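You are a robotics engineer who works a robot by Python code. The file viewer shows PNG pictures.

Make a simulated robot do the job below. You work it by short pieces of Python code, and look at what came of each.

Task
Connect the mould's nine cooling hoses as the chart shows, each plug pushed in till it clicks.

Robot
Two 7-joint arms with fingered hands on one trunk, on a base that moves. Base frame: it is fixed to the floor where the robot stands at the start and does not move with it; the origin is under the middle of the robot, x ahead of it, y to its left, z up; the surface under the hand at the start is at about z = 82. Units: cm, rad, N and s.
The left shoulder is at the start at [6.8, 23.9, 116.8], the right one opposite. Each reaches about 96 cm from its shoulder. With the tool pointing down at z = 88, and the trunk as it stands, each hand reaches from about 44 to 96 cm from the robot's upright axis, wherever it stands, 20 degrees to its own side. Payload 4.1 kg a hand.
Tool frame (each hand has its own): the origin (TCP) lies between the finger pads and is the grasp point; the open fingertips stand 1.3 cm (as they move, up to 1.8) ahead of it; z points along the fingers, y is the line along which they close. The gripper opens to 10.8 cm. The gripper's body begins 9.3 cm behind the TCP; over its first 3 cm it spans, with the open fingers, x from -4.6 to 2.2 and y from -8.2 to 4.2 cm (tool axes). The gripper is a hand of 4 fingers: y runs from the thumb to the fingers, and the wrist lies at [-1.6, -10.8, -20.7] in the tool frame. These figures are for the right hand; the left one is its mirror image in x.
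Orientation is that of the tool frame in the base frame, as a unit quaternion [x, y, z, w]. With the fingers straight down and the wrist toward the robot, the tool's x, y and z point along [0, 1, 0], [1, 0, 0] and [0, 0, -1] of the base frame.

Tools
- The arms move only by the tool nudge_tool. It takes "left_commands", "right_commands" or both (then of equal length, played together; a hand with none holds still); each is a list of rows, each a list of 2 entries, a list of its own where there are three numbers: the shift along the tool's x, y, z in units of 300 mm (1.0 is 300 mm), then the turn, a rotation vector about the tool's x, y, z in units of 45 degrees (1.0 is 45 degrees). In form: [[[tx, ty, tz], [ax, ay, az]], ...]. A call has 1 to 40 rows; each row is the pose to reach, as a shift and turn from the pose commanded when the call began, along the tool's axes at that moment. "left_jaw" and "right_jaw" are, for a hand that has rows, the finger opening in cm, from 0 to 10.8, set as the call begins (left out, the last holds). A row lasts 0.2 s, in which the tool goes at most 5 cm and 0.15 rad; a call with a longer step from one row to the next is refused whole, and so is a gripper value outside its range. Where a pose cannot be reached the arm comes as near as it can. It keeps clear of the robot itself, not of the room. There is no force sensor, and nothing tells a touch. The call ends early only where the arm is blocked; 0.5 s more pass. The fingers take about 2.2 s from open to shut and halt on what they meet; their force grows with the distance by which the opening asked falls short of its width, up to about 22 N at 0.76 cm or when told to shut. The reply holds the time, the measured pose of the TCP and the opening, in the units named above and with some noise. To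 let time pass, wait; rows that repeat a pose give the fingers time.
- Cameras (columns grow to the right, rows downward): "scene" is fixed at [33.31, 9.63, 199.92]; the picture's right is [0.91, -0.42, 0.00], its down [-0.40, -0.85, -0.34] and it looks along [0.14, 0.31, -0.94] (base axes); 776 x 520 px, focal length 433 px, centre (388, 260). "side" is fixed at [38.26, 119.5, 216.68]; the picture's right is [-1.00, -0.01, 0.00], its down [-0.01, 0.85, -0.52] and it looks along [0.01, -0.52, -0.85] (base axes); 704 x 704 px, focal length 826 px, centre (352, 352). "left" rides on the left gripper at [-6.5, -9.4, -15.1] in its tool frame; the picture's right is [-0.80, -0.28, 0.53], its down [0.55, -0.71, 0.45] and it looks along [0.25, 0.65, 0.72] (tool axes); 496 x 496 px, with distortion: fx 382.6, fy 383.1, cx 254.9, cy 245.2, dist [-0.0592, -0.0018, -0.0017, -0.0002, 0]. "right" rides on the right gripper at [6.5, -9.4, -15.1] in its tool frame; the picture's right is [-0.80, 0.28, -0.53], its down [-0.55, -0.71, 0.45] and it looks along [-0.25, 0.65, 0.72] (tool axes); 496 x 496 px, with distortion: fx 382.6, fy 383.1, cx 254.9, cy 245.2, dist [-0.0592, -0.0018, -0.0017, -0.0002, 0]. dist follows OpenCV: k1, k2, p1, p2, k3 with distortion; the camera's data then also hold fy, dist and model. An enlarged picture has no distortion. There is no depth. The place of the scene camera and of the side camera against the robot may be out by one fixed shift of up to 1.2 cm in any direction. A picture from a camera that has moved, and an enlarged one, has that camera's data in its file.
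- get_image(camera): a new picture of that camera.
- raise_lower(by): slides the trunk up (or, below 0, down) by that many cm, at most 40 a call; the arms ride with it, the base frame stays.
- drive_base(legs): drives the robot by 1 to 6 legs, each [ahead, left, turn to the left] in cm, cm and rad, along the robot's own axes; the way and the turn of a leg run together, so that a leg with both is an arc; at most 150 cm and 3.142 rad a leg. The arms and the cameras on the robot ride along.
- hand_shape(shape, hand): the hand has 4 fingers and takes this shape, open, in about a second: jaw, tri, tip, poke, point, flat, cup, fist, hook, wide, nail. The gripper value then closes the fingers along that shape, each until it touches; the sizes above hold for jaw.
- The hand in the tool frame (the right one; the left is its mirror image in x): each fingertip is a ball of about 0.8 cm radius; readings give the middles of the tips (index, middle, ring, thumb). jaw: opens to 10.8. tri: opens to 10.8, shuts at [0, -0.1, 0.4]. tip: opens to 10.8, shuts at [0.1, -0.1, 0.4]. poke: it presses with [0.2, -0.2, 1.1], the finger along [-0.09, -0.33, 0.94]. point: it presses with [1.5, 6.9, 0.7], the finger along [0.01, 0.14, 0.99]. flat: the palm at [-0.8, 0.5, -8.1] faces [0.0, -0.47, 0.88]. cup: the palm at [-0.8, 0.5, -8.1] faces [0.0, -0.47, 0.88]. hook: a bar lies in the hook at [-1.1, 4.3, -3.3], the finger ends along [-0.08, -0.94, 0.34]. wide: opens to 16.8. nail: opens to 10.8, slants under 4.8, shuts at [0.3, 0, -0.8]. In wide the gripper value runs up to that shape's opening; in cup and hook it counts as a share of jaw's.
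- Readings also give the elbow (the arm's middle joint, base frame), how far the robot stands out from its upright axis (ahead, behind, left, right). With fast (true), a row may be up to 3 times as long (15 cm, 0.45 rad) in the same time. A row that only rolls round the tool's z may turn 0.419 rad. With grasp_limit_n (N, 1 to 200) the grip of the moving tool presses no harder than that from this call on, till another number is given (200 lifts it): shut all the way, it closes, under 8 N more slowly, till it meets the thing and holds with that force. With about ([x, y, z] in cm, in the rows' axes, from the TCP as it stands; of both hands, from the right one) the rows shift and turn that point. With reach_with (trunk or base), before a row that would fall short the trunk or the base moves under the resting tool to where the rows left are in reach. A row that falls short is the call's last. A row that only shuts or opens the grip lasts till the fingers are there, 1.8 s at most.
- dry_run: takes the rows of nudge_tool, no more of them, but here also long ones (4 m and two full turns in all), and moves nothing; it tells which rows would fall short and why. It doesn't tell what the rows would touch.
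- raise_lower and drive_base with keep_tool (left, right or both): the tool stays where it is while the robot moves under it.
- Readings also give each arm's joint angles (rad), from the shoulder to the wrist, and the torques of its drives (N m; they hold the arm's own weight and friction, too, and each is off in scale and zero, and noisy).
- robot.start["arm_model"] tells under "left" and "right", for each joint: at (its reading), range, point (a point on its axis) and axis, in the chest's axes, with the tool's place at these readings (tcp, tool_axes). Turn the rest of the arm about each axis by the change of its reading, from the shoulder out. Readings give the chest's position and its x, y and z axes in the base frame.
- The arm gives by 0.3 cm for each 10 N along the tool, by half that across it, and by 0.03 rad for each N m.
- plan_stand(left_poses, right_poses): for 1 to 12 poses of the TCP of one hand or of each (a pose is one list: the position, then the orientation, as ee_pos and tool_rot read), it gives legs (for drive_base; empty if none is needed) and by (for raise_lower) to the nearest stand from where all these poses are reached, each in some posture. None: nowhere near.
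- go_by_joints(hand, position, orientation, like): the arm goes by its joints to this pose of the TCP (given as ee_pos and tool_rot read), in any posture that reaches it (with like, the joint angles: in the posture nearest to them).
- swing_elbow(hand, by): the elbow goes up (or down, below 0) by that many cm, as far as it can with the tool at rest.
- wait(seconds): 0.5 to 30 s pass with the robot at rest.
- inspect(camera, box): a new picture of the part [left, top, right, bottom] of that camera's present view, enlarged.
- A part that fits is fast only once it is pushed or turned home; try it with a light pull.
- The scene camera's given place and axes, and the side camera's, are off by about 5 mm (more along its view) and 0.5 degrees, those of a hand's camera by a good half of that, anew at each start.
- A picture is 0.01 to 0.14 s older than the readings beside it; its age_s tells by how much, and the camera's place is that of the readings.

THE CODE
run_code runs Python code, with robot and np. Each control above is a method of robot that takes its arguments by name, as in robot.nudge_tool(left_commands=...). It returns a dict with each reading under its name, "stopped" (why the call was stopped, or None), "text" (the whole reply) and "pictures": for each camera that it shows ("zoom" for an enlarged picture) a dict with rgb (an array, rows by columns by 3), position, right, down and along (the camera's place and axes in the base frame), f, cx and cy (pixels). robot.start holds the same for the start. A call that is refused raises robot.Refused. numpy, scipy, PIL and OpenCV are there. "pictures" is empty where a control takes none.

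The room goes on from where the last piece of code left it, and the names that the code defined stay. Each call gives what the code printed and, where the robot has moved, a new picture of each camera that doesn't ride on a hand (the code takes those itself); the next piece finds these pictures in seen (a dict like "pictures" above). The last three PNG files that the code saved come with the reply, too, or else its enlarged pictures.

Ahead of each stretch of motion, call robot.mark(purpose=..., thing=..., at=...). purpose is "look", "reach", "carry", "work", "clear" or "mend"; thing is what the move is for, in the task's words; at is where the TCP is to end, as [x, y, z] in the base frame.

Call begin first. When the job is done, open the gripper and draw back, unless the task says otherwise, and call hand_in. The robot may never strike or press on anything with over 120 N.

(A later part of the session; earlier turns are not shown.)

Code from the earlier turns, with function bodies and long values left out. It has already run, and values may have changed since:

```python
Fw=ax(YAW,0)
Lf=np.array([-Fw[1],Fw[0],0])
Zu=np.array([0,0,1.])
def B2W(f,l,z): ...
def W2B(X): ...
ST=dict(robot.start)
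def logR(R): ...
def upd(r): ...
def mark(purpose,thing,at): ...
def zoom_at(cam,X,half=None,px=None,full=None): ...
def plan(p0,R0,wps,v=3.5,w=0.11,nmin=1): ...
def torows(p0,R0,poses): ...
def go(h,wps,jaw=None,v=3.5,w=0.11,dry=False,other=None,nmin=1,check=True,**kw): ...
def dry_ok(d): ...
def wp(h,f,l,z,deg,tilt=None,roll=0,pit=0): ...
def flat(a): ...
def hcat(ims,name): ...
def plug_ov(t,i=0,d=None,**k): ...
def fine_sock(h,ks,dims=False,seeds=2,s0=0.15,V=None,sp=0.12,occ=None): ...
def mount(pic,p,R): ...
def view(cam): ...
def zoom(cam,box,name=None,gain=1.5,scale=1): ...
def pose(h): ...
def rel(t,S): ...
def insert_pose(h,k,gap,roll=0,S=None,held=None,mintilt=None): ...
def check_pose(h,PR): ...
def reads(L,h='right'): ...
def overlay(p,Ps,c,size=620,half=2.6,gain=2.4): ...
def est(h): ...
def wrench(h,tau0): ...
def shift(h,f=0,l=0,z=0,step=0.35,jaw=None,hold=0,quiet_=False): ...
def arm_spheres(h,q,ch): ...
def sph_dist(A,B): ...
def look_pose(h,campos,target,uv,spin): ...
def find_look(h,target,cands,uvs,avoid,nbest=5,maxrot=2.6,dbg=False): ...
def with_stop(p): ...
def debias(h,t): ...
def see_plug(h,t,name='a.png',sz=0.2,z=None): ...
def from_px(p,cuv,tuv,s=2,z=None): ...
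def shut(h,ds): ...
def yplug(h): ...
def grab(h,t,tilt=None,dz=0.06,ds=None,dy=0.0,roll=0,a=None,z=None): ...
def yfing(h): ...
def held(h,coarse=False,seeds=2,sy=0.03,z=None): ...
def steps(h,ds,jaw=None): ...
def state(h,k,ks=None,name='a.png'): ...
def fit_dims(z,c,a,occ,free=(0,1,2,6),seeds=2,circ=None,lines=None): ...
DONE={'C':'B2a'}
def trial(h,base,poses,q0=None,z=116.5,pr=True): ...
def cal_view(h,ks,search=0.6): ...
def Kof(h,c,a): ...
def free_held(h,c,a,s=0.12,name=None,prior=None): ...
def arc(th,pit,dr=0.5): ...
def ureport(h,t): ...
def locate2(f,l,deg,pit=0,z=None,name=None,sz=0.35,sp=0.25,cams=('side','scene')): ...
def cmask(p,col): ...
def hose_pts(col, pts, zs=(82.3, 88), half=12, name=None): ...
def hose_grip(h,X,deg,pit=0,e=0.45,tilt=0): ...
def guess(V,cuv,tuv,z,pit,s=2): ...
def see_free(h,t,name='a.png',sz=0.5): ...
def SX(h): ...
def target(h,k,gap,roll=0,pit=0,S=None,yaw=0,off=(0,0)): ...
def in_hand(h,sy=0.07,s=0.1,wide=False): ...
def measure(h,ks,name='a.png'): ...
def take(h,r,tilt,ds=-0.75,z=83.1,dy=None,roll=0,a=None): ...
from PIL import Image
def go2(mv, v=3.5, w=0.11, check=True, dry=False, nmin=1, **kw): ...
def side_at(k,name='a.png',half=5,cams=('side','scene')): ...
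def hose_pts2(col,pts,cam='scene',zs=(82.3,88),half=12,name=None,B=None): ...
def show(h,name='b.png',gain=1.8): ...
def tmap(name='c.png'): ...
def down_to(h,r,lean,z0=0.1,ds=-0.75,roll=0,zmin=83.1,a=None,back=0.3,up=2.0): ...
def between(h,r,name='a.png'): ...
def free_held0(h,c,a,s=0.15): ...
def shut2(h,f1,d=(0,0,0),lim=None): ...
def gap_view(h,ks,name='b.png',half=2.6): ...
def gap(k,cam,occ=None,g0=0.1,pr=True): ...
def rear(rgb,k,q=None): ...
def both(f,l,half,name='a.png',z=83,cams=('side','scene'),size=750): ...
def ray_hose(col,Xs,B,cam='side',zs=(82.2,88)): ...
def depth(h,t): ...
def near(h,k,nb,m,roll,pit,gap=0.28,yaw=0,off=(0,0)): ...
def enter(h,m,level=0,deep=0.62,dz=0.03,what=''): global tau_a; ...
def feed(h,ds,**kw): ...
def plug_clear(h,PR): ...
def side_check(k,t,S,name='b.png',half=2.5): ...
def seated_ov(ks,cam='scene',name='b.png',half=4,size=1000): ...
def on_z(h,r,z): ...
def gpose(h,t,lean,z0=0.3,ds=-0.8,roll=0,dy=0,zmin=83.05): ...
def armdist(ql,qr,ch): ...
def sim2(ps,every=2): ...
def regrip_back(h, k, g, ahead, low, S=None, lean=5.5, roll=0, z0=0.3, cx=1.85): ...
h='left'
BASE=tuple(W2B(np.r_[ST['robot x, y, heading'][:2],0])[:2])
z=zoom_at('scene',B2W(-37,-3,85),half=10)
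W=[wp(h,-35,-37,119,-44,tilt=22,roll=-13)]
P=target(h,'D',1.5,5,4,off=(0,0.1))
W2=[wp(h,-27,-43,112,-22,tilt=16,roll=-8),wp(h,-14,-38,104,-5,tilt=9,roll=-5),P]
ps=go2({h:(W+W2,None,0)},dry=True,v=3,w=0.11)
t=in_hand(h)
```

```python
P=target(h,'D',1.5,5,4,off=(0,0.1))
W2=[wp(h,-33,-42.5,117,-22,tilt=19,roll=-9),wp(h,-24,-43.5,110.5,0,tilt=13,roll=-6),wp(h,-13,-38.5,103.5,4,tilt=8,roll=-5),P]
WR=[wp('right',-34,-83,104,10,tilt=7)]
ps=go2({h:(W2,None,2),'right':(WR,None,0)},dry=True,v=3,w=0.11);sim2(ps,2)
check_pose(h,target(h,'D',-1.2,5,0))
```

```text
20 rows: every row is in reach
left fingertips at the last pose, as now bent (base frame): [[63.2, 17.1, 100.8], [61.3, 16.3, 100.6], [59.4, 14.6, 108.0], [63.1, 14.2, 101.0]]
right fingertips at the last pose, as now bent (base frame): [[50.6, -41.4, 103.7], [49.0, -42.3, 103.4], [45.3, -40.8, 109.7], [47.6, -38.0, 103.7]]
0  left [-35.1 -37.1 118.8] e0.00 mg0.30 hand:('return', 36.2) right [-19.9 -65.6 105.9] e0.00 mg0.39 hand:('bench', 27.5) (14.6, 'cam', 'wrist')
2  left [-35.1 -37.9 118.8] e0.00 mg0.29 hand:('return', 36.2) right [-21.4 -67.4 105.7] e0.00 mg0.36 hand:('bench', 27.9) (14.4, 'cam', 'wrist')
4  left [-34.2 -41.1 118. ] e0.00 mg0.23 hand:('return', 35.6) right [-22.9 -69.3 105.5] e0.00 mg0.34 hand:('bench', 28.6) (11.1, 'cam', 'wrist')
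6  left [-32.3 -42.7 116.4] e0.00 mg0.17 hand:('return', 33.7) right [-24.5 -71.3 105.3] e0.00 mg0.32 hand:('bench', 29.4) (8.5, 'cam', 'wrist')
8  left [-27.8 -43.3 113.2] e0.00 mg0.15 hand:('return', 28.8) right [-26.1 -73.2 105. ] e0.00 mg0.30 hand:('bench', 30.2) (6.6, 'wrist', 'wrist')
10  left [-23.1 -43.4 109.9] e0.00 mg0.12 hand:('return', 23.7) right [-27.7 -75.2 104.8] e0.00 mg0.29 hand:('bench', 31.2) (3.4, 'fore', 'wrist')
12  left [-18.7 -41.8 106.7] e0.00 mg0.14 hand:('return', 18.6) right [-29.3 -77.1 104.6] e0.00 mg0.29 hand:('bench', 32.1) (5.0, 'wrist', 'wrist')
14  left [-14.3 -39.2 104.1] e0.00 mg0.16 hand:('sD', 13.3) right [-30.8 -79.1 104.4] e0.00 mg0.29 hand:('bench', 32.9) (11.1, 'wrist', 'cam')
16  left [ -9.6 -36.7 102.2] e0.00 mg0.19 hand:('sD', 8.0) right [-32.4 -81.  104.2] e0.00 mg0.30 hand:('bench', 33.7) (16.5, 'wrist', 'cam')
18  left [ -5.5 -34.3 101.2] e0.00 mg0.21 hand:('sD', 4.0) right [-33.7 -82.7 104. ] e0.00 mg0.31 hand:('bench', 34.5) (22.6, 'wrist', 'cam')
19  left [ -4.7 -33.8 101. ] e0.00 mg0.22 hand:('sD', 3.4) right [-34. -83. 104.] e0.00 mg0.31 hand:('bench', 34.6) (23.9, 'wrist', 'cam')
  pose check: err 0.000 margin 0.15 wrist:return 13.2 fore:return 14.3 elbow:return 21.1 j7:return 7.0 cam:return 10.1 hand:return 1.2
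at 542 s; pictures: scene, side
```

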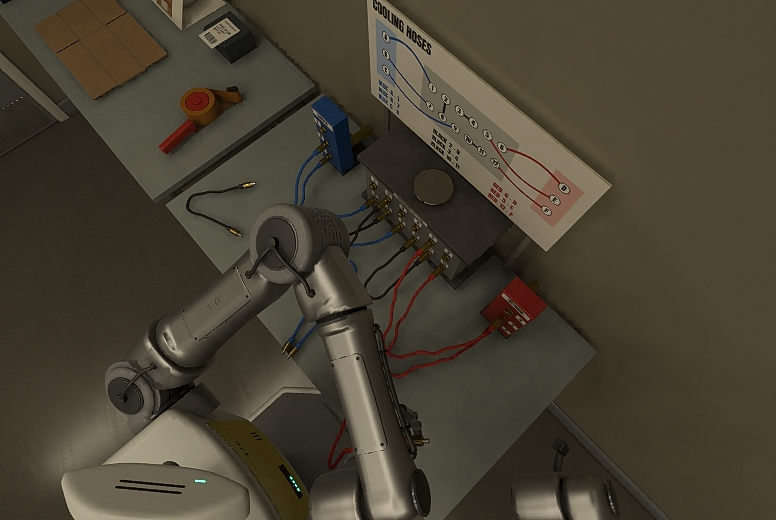

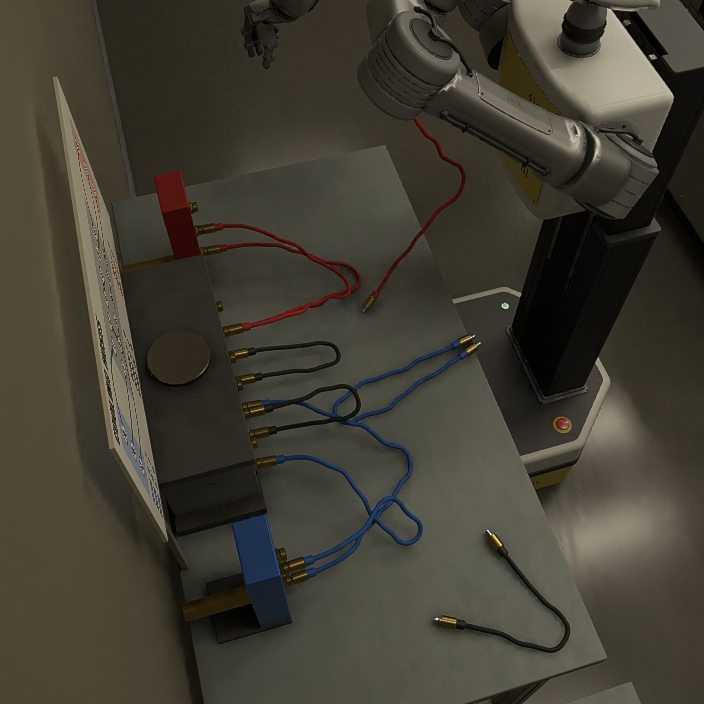

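```python
def go3(mv,dry=False,check=True,**kw):
    # mv: {hand:(waypoints,jaw,rows held first,v,w)}; each hand keeps its own pace
    ref={k:pose(k) for k in mv};ps={}
    for k,m_ in mv.items():
        n,fn=plan(*ref[k],m_[0],m_[3],m_[4],1);ps[k]=[ref[k]]*m_[2]+fn(n)
    n=max(len(x) for x in ps.values());ps={k:x+[x[-1]]*(n-len(x)) for k,x in ps.items()}
    if check or dry:
        idx=np.unique(np.linspace(0,n-1,min(n,40)).round().astype(int))
        d=robot.dry_run(**{k+'_commands':torows(*ref[k],[ps[k][i] for i in idx]) for k in mv})
        if dry: print(n,'rows:',d['text']);return ps
        if not dry_ok(d): print('NOT MOVED',d['text']);raise RuntimeError('dry run')
    for i in range(0,n,40):
        a={k+'_commands':torows(*ref[k],ps[k][i:i+40]) for k in mv}
        for k,m_ in mv.items():
            if m_[1] is not None: a[k+'_jaw']=float(m_[1])
        r=upd(robot.nudge_tool(**a,**kw));ref={k:ps[k][min(i+39,n-1)] for k in mv}
        if r.get('stopped'): break
    for k in mv:
        p,R=pose(k);pt,Rt=ps[k][-1];print(f'{k} n={n} at',W2B(p),'err',W2B(p)-W2B(pt),'rot',logR(R@Rt.T),'w',ST[k+'_gripper_width'])
MV={h:(W2,None,1,3,0.11),'right':([wp('right',-30,-82,104,10,tilt=7)],None,0,3.5,0.11)}
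ps=go3(MV,dry=True);sim2(ps,3)
mark('carry','red hose plug to socket D',P[0])
go3(MV)
m=measure(h,['D','E']);depth(h,m['t']);tmap()
```

```text
19 rows: every row is in reach
left fingertips at the last pose, as now bent (base frame): [[63.2, 17.1, 100.8], [61.3, 16.3, 100.6], [59.4, 14.6, 108.0], [63.1, 14.2, 101.0]]
right fingertips at the last pose, as now bent (base frame): [[54.2, -39.3, 103.7], [52.5, -40.2, 103.4], [48.9, -38.7, 109.7], [51.2, -35.9, 103.7]]
0  left [-35.1 -37.1 118.8] e0.00 mg0.30 hand:('return', 36.2) right [-20.3 -66.3 105.8] e0.00 mg0.38 hand:('bench', 27.6) (14.9, 'cam', 'wrist')
3  left [-34.2 -41.1 118. ] e0.00 mg0.23 hand:('return', 35.6) right [-25.  -73.9 104.9] e0.00 mg0.34 hand:('bench', 30.5) (13.9, 'cam', 'wrist')
6  left [-30.1 -43.1 114.8] e0.00 mg0.16 hand:('return', 31.4) right [-29.4 -81.1 104.1] e0.00 mg0.37 hand:('bench', 33.6) (14.6, 'wrist', 'wrist')
9  left [-23.1 -43.4 109.9] e0.00 mg0.12 hand:('return', 23.7) right [-30. -82. 104.] e0.00 mg0.38 hand:('bench', 34.1) (9.5, 'wrist', 'wrist')
12  left [-16.5 -40.5 105.3] e0.00 mg0.16 hand:('sD', 16.0) right [-30. -82. 104.] e0.00 mg0.38 hand:('bench', 34.1) (10.8, 'wrist', 'wrist')
15  left [ -9.6 -36.7 102.2] e0.00 mg0.19 hand:('sD', 8.0) right [-30. -82. 104.] e0.00 mg0.38 hand:('bench', 34.1) (16.4, 'wrist', 'cam')
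18  left [ -4.7 -33.8 101. ] e0.00 mg0.22 hand:('sD', 3.4) right [-30. -82. 104.] e0.00 mg0.38 hand:('bench', 34.1) (20.9, 'wrist', 'cam')
left n=19 at [ -4.703 -33.668 100.974] err [ 0.037  0.171 -0.034] rot [ 0.008 -0.003  0.001] w 0.99
right n=19 at [-30.17  -81.7   104.059] err [-0.17   0.3    0.059] rot [0.004 0.003 0.003] w 2.68
  sock ['D', 'E'] d(f,l,z) [-0.084 -0.072 -0.029]  q 0.84
  t 547.2 held q 0.84 K 0.06 w 0.99  in tool: c [-0.827 -0.222  0.196] tilt 1.1 yaw -1.4 | bench [ -3.854 -33.874 100.882] hd 0.7 pitch 4.9
  pin tip from the mouth: f -1.37 l 0.26 z 0.14 | yaw 0.7 pitch 4.9
  tips below the axis [0.131 0.189 0.15 ] [[-0.98, 1.17, 0.33], [1.04, 1.05, 0.35], [0.02, -1.49, 0.33]]
at 547 s; pictures: scene, side, a.png, c.png
```

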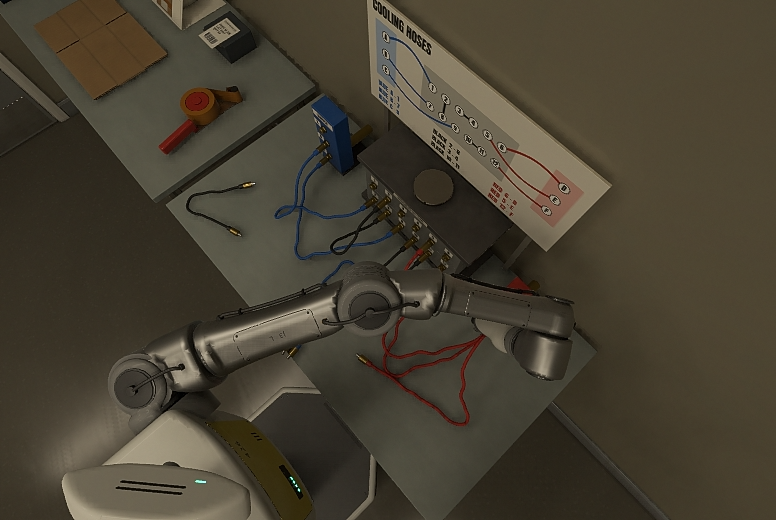

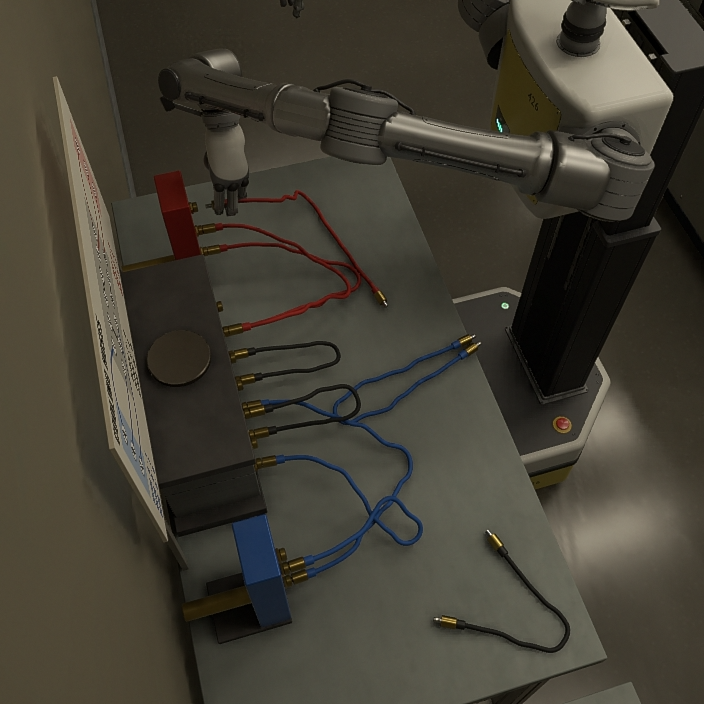

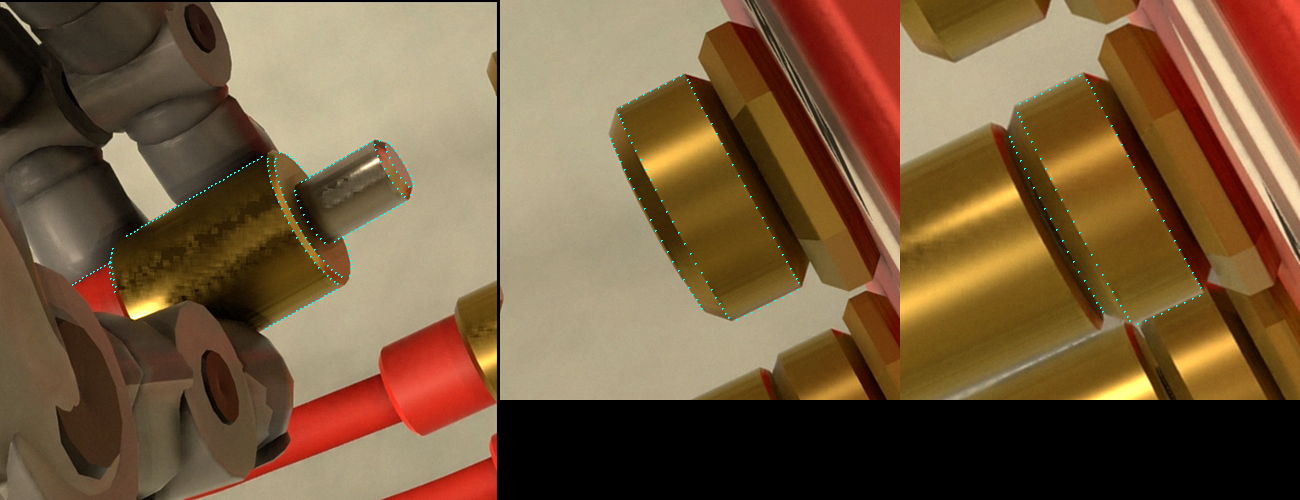

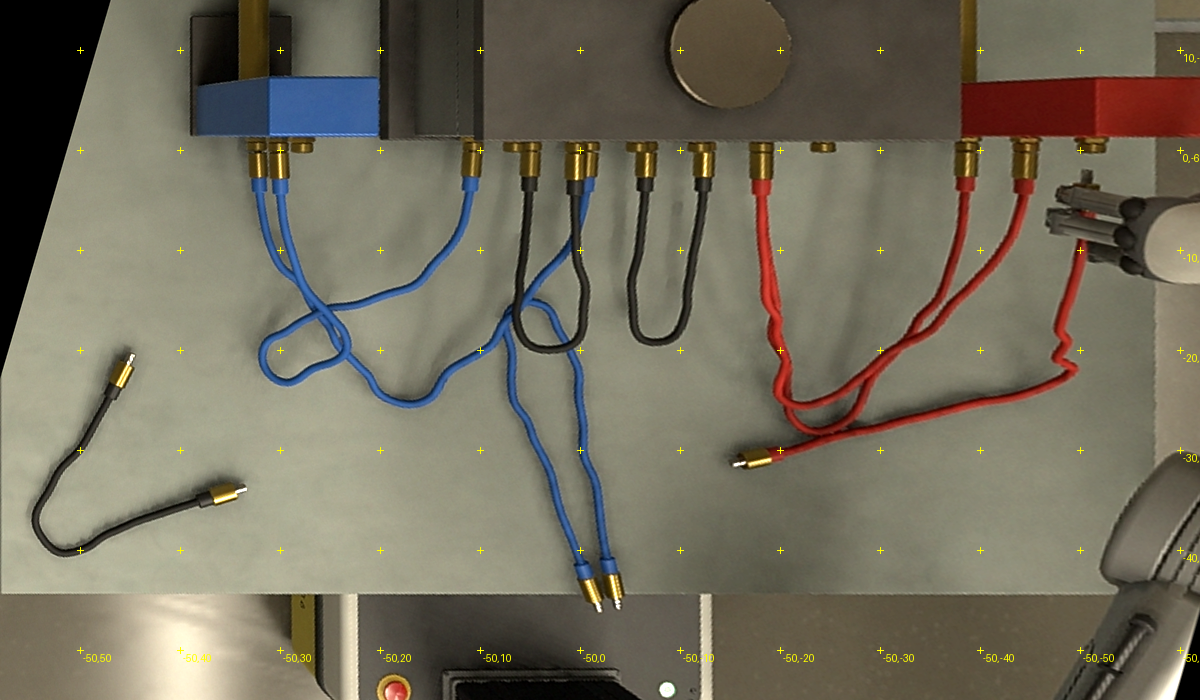

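```python
m=near(h,'D','E',m,5,5)
```

```text
left n=1 at [ -3.619 -33.823 100.794] err [-0.011  0.067 -0.034] rot [-0.002  0.007  0.004] w 0.99
  sock ['D', 'E'] d(f,l,z) [0.039 0.023 0.017]  q 0.85
  t 548.0 held q 0.84 K 0.05 w 0.99  in tool: c [-0.833 -0.233  0.18 ] tilt 1.0 yaw -1.4 | bench [ -2.767 -34.046 100.717] hd 0.2 pitch 4.7
  pin tip from the mouth: f -0.41 l -0.03 z -0.08 | yaw 0.2 pitch 4.7
  tips below the axis [0.147 0.203 0.165] [[-0.98, 1.17, 0.33], [1.04, 1.05, 0.35], [0.02, -1.49, 0.33]]
at 548 s; pictures: scene, side, a.png
```

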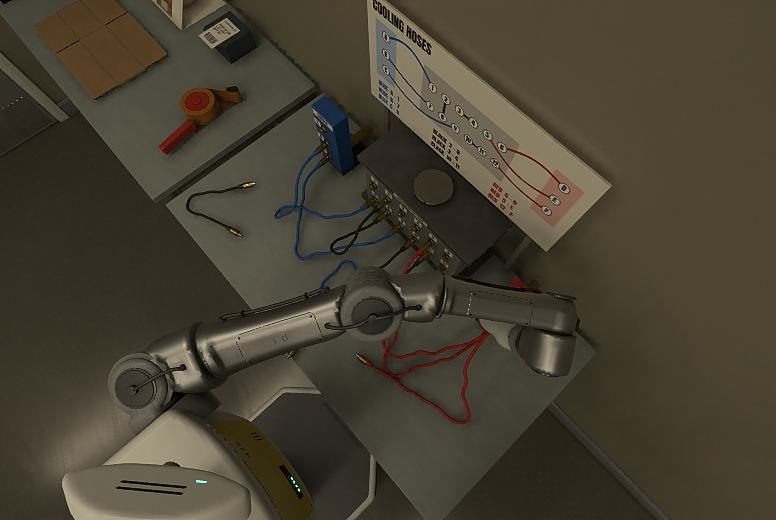

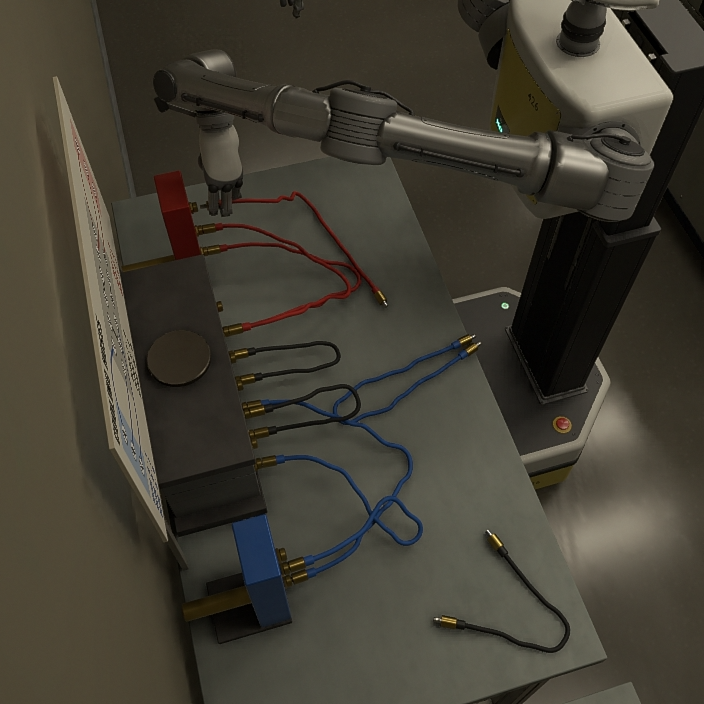

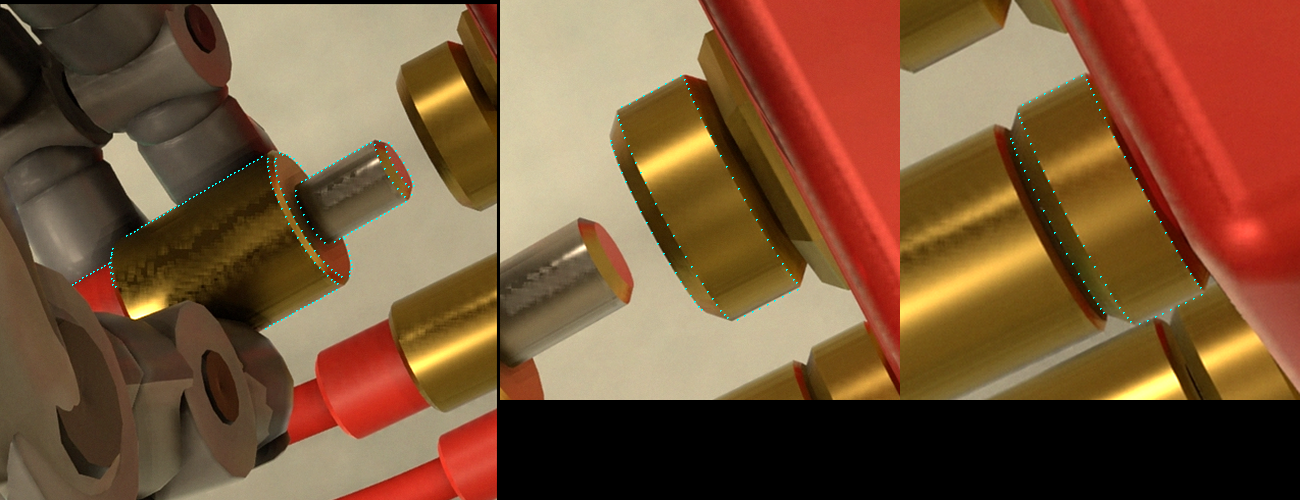

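```python
d=go(h,[target(h,'D',-2.0,5,1,S=m['S'])],dry=True);print(np.round(ST['left_joint angles'],2))
assert dry_ok(d)
enter(h,m,level=2,what='red hose plug into socket D')
t=in_hand(h);depth(h,t);rel(t,m['S']);hcat([t['ov']],'b.png');side_at('D',name='a.png',half=3.5,cams=('side',))
```

```text
2 rows: every row is in reach
left fingertips at the last pose, as now bent (base frame): [[66.6, 17.9, 100.8], [64.7, 17.2, 100.8], [63.2, 15.7, 108.3], [66.5, 15.0, 101.1]]
[ 1.87  0.   -1.86  0.62 -1.32  1.75 -0.65]
  feed: asked [1.026 0.028 0.227] went [ 0.911 -0.083  0.341] force change [5.5 0.8 1.4] total [5.5 0.8 1.4] w 1.0
  t 549.1 held q 0.72 K 0.06 w 1.00  in tool: c [-0.775 -0.216  0.222] tilt 1.8 yaw -1.0 | bench [ -1.835 -34.24  101.055] hd -0.0 pitch 2.0
  tips below the axis [0.102 0.184 0.133] [[-0.98, 1.17, 0.33], [1.04, 1.05, 0.35], [0.02, -1.49, 0.33]]
  pin tip from the mouth: f 0.53 l -0.23 z 0.14 | yaw -0.0 pitch 2.0
at 549 s; pictures: scene, side, b.png, a.png
```

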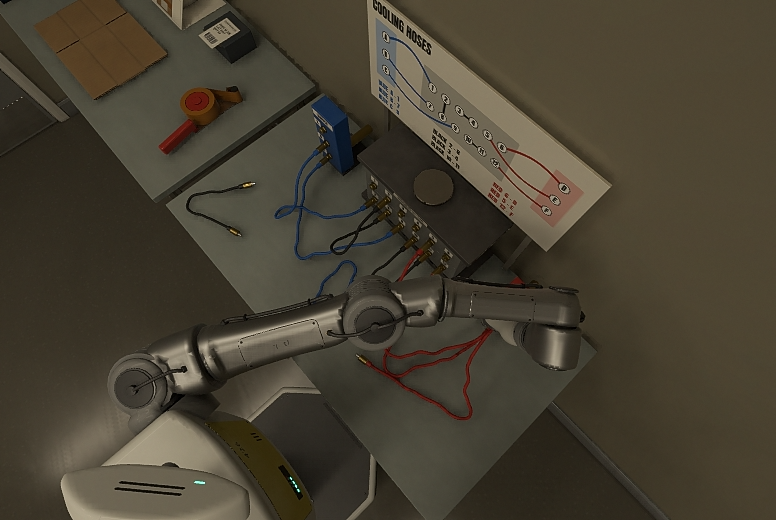

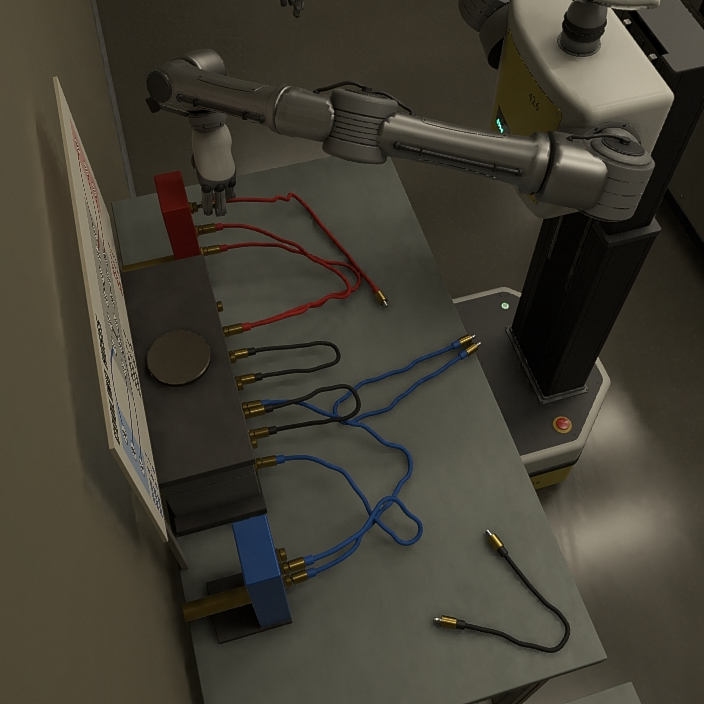

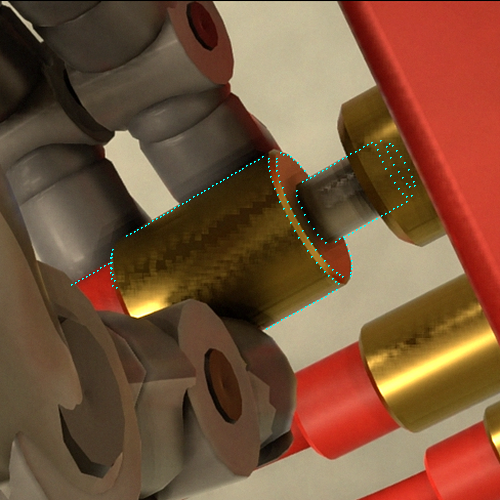

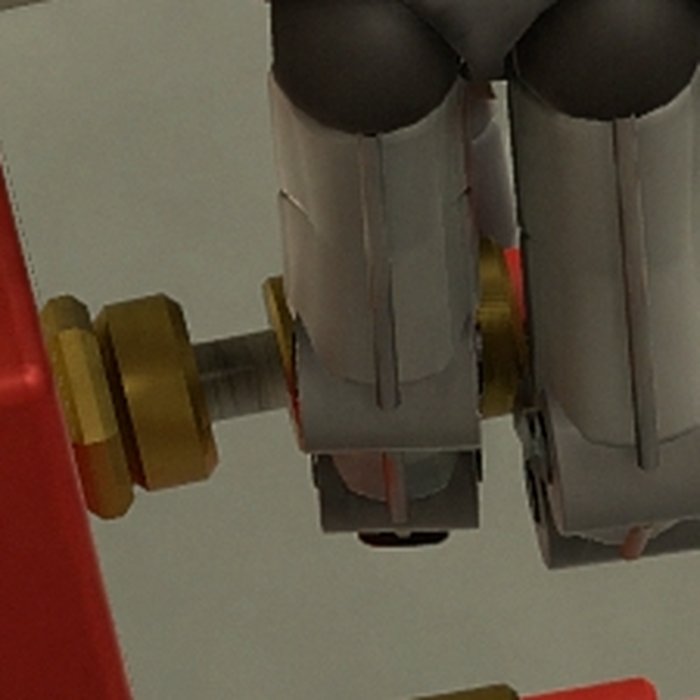

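```python
feed(h,[(0.4,0,0,.4),(0.8,0,0,0.8),(1.15,0,0,1.0),(1.42,0,0,1.0)])
t=in_hand(h);depth(h,t);hcat([t['ov']],'b.png');side_at('D',name='a.png',half=3.5)
```

```text
feed: asked [1.422 0.    0.056] went [ 1.008 -0.108 -0.013] force change [12.9 -2.8 -0.2] total [18.  -1.7  2. ] w 1.05
  t 550.5 held q 0.48 K 0.01 w 1.05  in tool: c [-0.63  -0.148  0.12 ] tilt 3.6 yaw 0.8 | bench [ -1.138 -34.169 101.221] hd 1.7 pitch -1.6
  tips below the axis [0.307 0.384 0.238] [[-1.01, 1.31, 0.45], [1.03, 1.17, 0.4], [-0.02, -1.47, 0.32]]
at 551 s; pictures: scene, side, b.png, a.png
```

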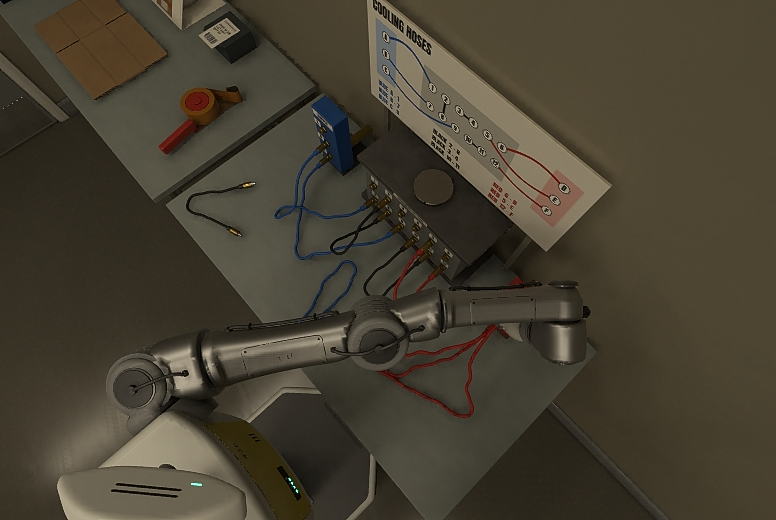

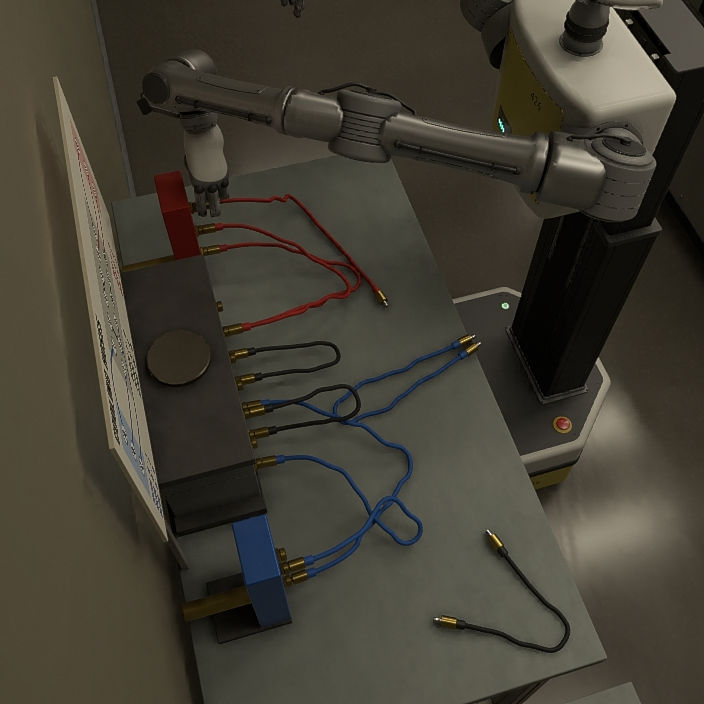

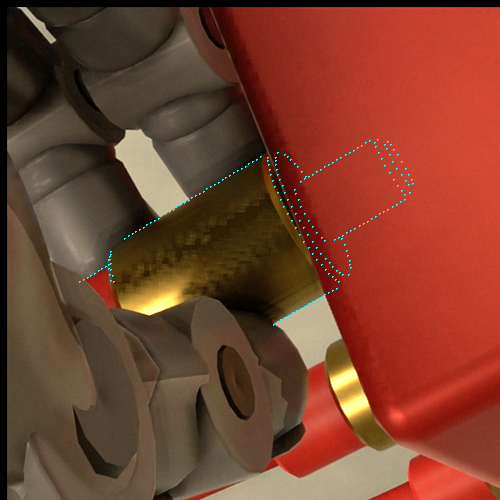

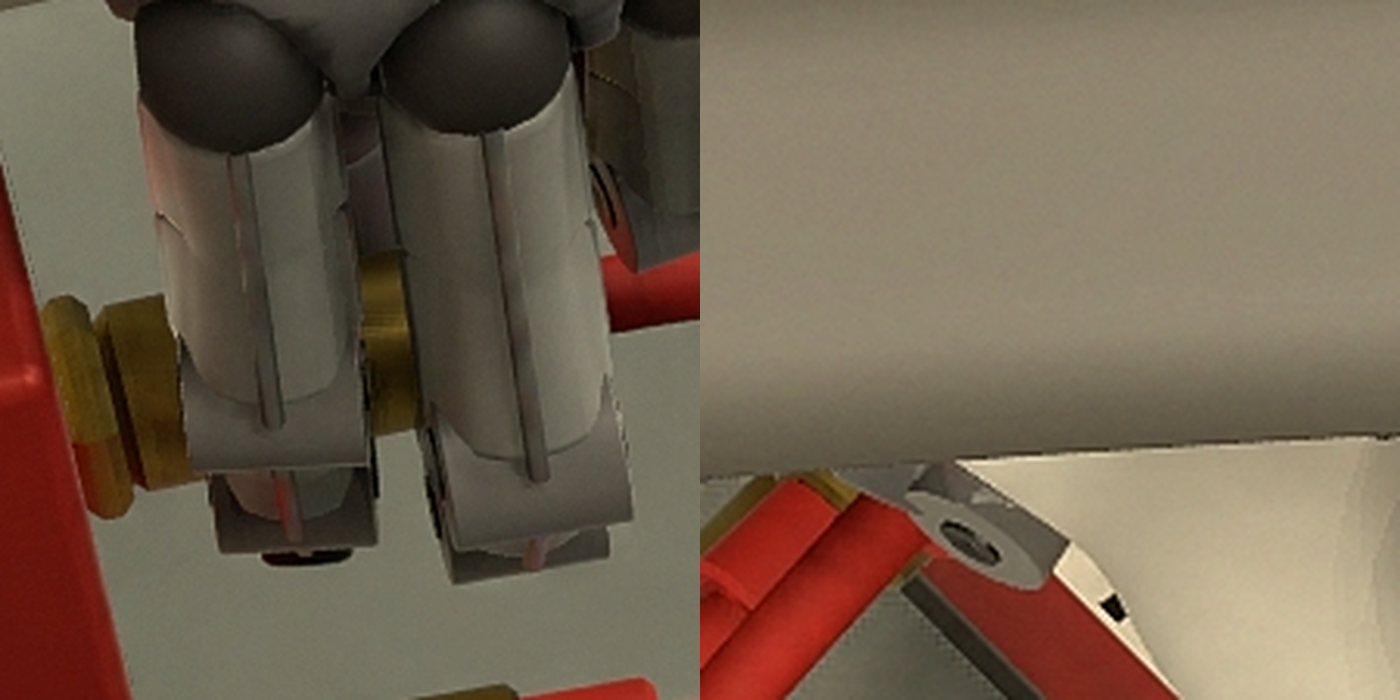

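```python
mark('work','light pull on the red hose plug in socket D',pose(h)[0]-Fw*0.1)
feed(h,[(-0.5,0,0),(-0.98,0,0)])
t=in_hand(h);side_at('D',name='a.png',half=3.5,cams=('side',));ta=locate2(-31,-17.7,103,pit=-8,z=83.05,name='b.png',cams=('side',),sz=0.1);both(-29,-22,9,name='c.png',cams=('side',))
```

```text
feed: asked [-0.98  0.    0.  ] went [-0.075  0.035  0.011] force change [-20.9   3.7  -3. ] total [-2.8  1.4 -2.1] w 1.05
  t 551.5 held q 0.57 K 0.02 w 1.05  in tool: c [-0.702 -0.163  0.139] tilt 0.6 yaw -0.7 | bench [ -1.066 -34.037 101.089] hd 0.4 pitch 2.1
[-30.729 -16.918  83.086] hd 101.9 pitch -1.5 inl 77 [90]
at 552 s; pictures: scene, side, a.png, b.png, c.png
```

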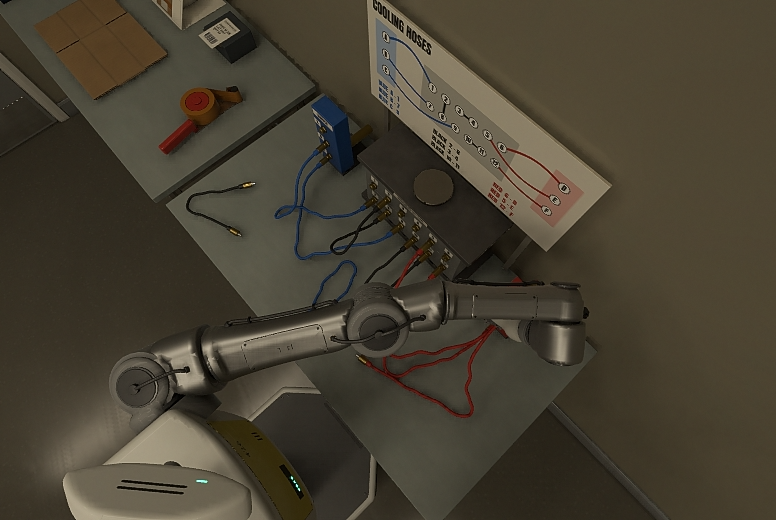

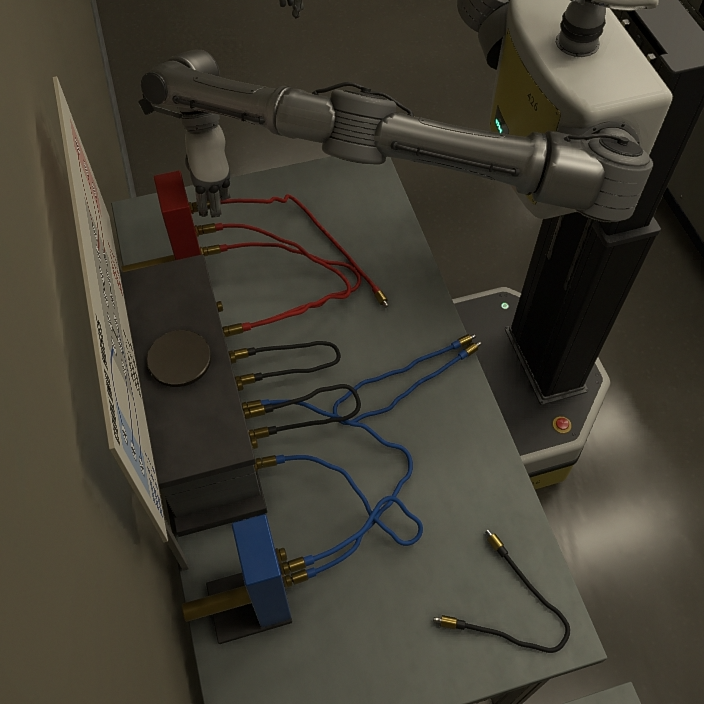

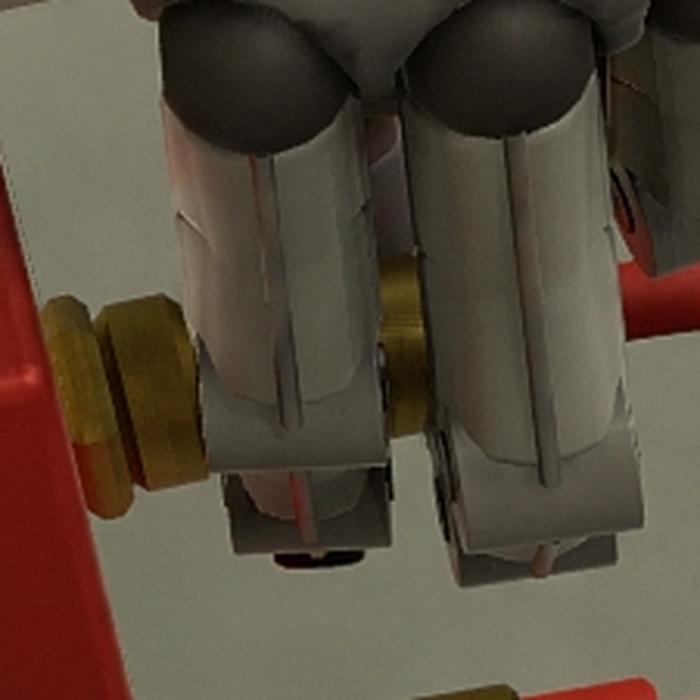

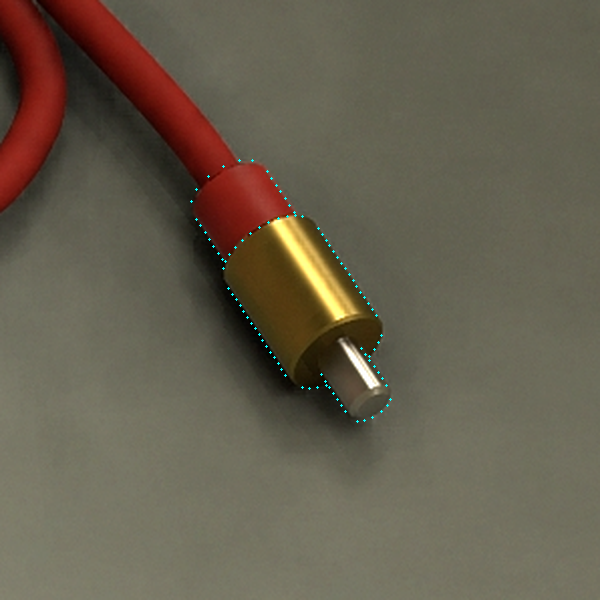

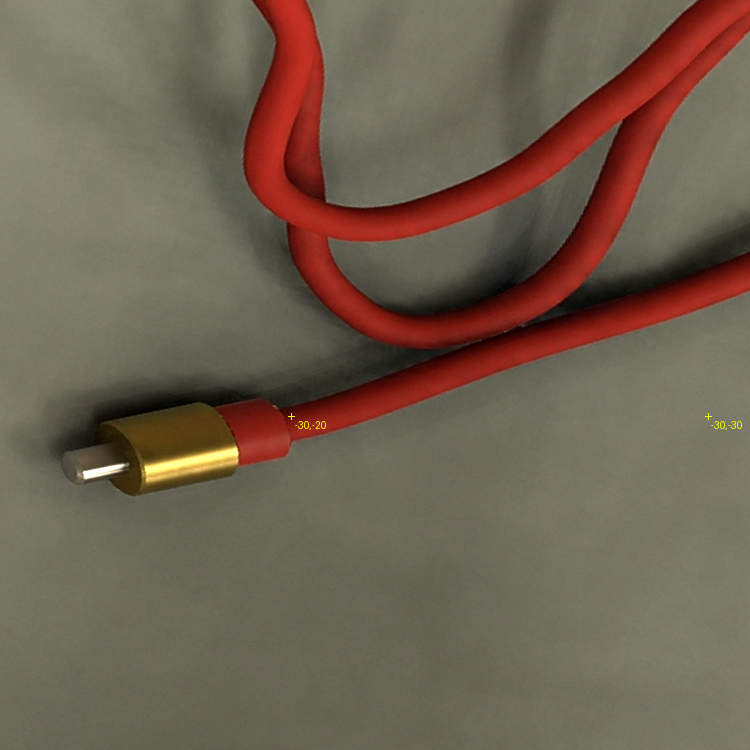

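```python
DONE['D']='R1b'
ta['c']=ta['c']+np.array([0,0,-0.17])+Lf*(-0.15);ta['a']=flat(ta['a'])
G=gpose('right',ta,6,ds=-0.75);aa=ta['a'];PRE=(G[0]-aa*2.2+Zu*4.4-Fw*0.3,G[1])
pl,Rl=pose('left')
WL=[(pl+Zu*2.4-Fw*1.6,Rl),wp('left',-11,-27,107,-8,tilt=6,roll=-5),wp('left',-18,-5,108,-25,tilt=7),wp('left',-22,24,107,-40,tilt=7)]
WR=[wp('right',-27,-58,104,35,tilt=7),wp('right',-28,-35,98,70,tilt=7),PRE]
MV={'left':(WL,2.8,2,4.2,0.12),'right':(WR,2.7,6,4.0,0.12)}
ps=go3(MV,dry=True);sim2(ps,2)
q=trial('right',BASE,[wp('right',-28,-35,98,70,tilt=7),G,wp('right',-28,-17,93,65,tilt=7),wp('right',-17,-15,99,22,tilt=7,roll=6),wp('right',-2,-13.75,97.3,0,tilt=7,roll=10)],z=122)
```

```text
25 rows: right hand would fall short: row 17, 18, 19, 20, 21, 22, 23, 24, 25 (row 17: joint 1, 2 at its end (1 is at the shoulder); short by 2.5 cm and 0.052 rad; another posture of the arm reaches the last pose; with reach_with the robot looks for a place from which the rows are in reach)
left fingertips at the last pose, as now bent (base frame): [[30.1, 66.3, 106.7], [28.3, 67.0, 106.4], [25.2, 66.5, 113.7], [28.2, 64.2, 106.7]]
right fingertips at the last pose, as now bent (base frame): [[35.6, 23.0, 87.1], [36.6, 21.4, 87.0], [35.1, 17.8, 93.2], [32.3, 20.0, 87.2]]
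0  left [ -1.8 -33.9 101.2] e0.00 mg0.21 hand:('return', 0.9) right [-30.1 -81.7 103.9] e0.00 mg0.37 hand:('bench', 33.9) (22.8, 'wrist', 'cam')
2  left [ -2.6 -33.9 102.6] e0.00 mg0.20 hand:('return', 1.7) right [-30.1 -81.7 103.9] e0.00 mg0.37 hand:('bench', 33.9) (22.4, 'wrist', 'cam')
4  left [ -8.  -30.9 106.1] e0.00 mg0.28 hand:('return', 7.4) right [-30.1 -81.7 103.9] e0.00 mg0.37 hand:('bench', 33.9) (23.0, 'wrist', 'cam')
6  left [-12.5 -24.2 107.3] e0.00 mg0.36 hand:('plate', 12.3) right [-29.8 -80.2 103.9] e0.00 mg0.34 hand:('bench', 33.1) (26.9, 'wrist', 'wrist')
8  left [-15.3 -16.5 107.7] e0.00 mg0.41 hand:('plate', 14.8) right [-28.5 -73.4 104. ] e0.00 mg0.22 hand:('bench', 29.3) (28.9, 'wrist', 'wrist')
10  left [-17.3  -8.5 108. ] e0.00 mg0.45 hand:('plate', 16.6) right [-27.4 -65.7 104. ] e0.00 mg0.11 hand:('bench', 25.6) (31.1, 'wrist', 'wrist')
12  left [-18.9  -0.4 108. ] e0.00 mg0.36 hand:('plate', 18.0) right [-27. -58. 104.] e0.00 mg0.03 hand:('bench', 23.9) (32.6, 'fore', 'cam')
14  left [-20.3   7.7 107.8] e0.00 mg0.27 hand:('plate', 19.1) right [-27.1 -50.3 103.1] e0.08 mg0.03 hand:('bench', 23.4) (33.8, 'cam', 'cam')
16  left [-21.4  15.8 107.5] e0.00 mg0.27 hand:('plate', 19.9) right [-27.5 -42.8 101. ] e0.09 mg0.03 hand:('bench', 21.2) (33.4, 'wrist', 'cam')
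18  left [-21.9  22.6 107.1] e0.00 mg0.34 hand:('plate', 20.6) right [-28.  -35.6  98.2] e0.01 mg0.03 hand:('bench', 18.1) (33.5, 'wrist', 'wrist')
20  left [-22.  24. 107.] e0.00 mg0.36 hand:('supply', 20.6) right [-28.7 -28.9  94.8] e0.00 mg0.10 hand:('bench', 14.7) (30.1, 'wrist', 'wrist')
22  left [-22.  24. 107.] e0.00 mg0.36 hand:('supply', 20.6) right [-29.8 -22.8  90.2] e0.00 mg0.20 hand:('bench', 10.0) (27.0, 'wrist', 'wrist')
24  left [-22.  24. 107.] e0.00 mg0.36 hand:('supply', 20.6) right [-30.5 -20.   87.6] e0.00 mg0.26 hand:('bench', 7.5) (26.2, 'wrist', 'wrist')
  [-28. -35.  98.] err 0.001 mg 0.03 worst 0.195 0.03 [ 1.8  0.8 -1.7  2.5 -2.1  1.5 -0.7] elbow [-26. -60. 136.] 
  [-30.6 -17.8  83.2] err 0.000 mg 0.36 worst 0.001 0.05 [ 1.7  0.2 -1.9  2.1 -2.5  1.3 -0.7] elbow [-22. -41. 126.] hand:bench 3.1
  [-28. -17.  93.] err 0.000 mg 0.50 worst 0.000 0.37 [ 2.   0.2 -1.8  2.  -1.9  1.4 -0.4] elbow [-25. -36. 136.] 
  [-17. -15.  99.] err 0.000 mg 0.54 worst 0.000 0.54 [ 2.   0.2 -1.9  1.5 -1.4  1.5 -0.4] elbow [-26. -37. 138.] 
  [ -2.  -13.8  97.3] err 0.000 mg 0.40 worst 0.000 0.40 [ 1.8  0.1 -1.9  0.7 -1.3  1.6 -0.6] elbow [-25. -33. 128.] hand:plate 1.3
at 552 s; pictures: scene, side
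```

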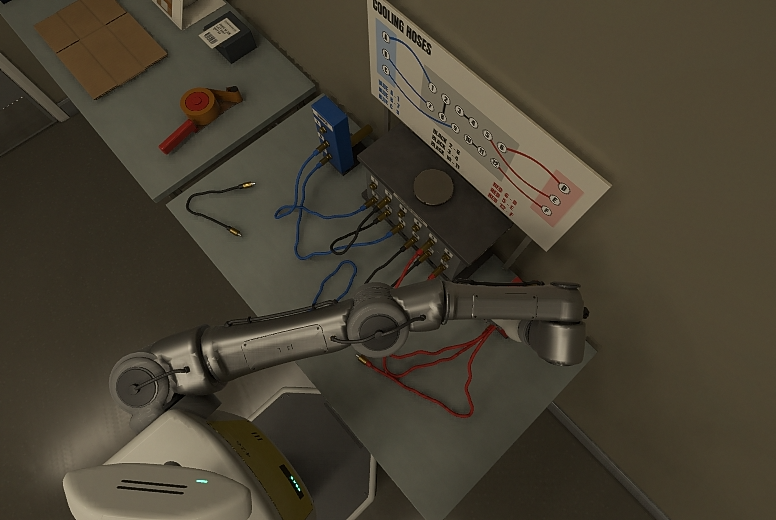

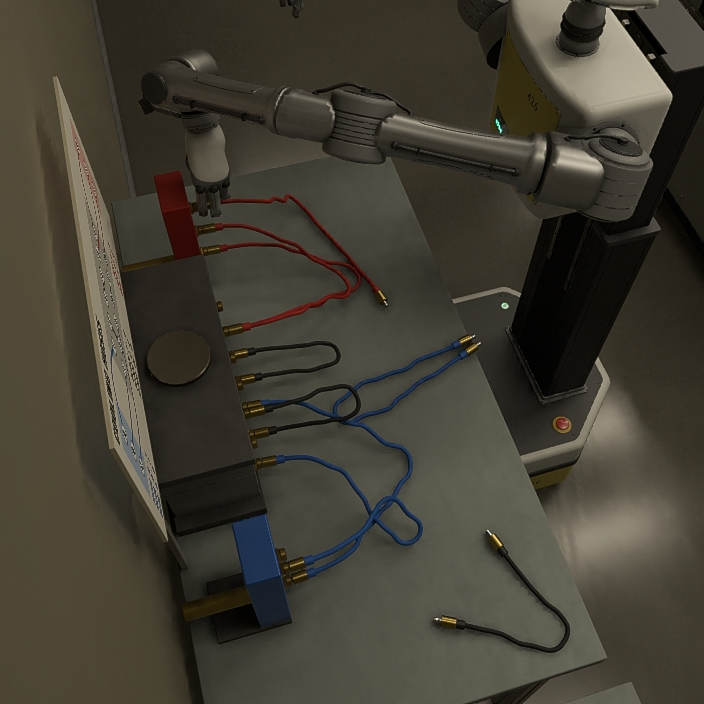

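```python
WR=[wp('right',-23,-58,104,14,tilt=7),wp('right',-23,-36,102,36,tilt=7),wp('right',-27.5,-24.5,95,75,tilt=7),PRE]
MV={'left':(WL,2.8,2,4.2,0.12),'right':(WR,2.7,5,4.2,0.13)}
ps=go3(MV,dry=True);sim2(ps,3)
```

```text
28 rows: every row is in reach
left fingertips at the last pose, as now bent (base frame): [[30.1, 66.3, 106.7], [28.3, 67.0, 106.4], [25.2, 66.5, 113.7], [28.2, 64.2, 106.7]]
right fingertips at the last pose, as now bent (base frame): [[35.6, 23.0, 87.1], [36.6, 21.4, 87.0], [35.1, 17.8, 93.2], [32.3, 20.0, 87.2]]
0  left [ -1.8 -33.9 101.2] e0.00 mg0.21 hand:('return', 0.9) right [-30.1 -81.7 103.9] e0.00 mg0.37 hand:('bench', 33.9) (22.8, 'wrist', 'cam')
3  left [ -5.  -33.3 104.7] e0.00 mg0.23 hand:('return', 4.2) right [-30.1 -81.7 103.9] e0.00 mg0.37 hand:('bench', 33.9) (21.5, 'wrist', 'cam')
6  left [-12.5 -24.2 107.3] e0.00 mg0.36 hand:('plate', 12.3) right [-28.1 -77.4 103.9] e0.00 mg0.32 hand:('bench', 31.6) (23.8, 'wrist', 'wrist')
9  left [-16.4 -12.5 107.9] e0.00 mg0.43 hand:('plate', 15.8) right [-24.1 -66.2 104. ] e0.00 mg0.26 hand:('bench', 26.0) (25.2, 'wrist', 'wrist')
12  left [-18.9  -0.4 108. ] e0.00 mg0.36 hand:('plate', 18.0) right [-23.  -54.4 103.9] e0.00 mg0.23 hand:('bench', 23.8) (27.6, 'fore', 'wrist')
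15  left [-20.9  11.7 107.7] e0.00 mg0.26 hand:('plate', 19.6) right [-23.  -42.5 103. ] e0.00 mg0.26 hand:('return', 21.9) (28.2, 'cam', 'wrist')
18  left [-21.9  22.6 107.1] e0.00 mg0.34 hand:('plate', 20.6) right [-23.5 -32.6 100.9] e0.00 mg0.31 hand:('sD', 19.9) (28.8, 'wrist', 'cam')
21  left [-22.  24. 107.] e0.00 mg0.36 hand:('supply', 20.6) right [-26.4 -26.4  96.8] e0.00 mg0.26 hand:('bench', 16.7) (25.2, 'wrist', 'wrist')
24  left [-22.  24. 107.] e0.00 mg0.36 hand:('supply', 20.6) right [-28.9 -22.   91.8] e0.00 mg0.25 hand:('bench', 11.7) (24.6, 'wrist', 'wrist')
27  left [-22.  24. 107.] e0.00 mg0.36 hand:('supply', 20.6) right [-30.5 -20.   87.6] e0.00 mg0.26 hand:('bench', 7.5) (26.1, 'wrist', 'wrist')
at 552 s; pictures: scene, side
```

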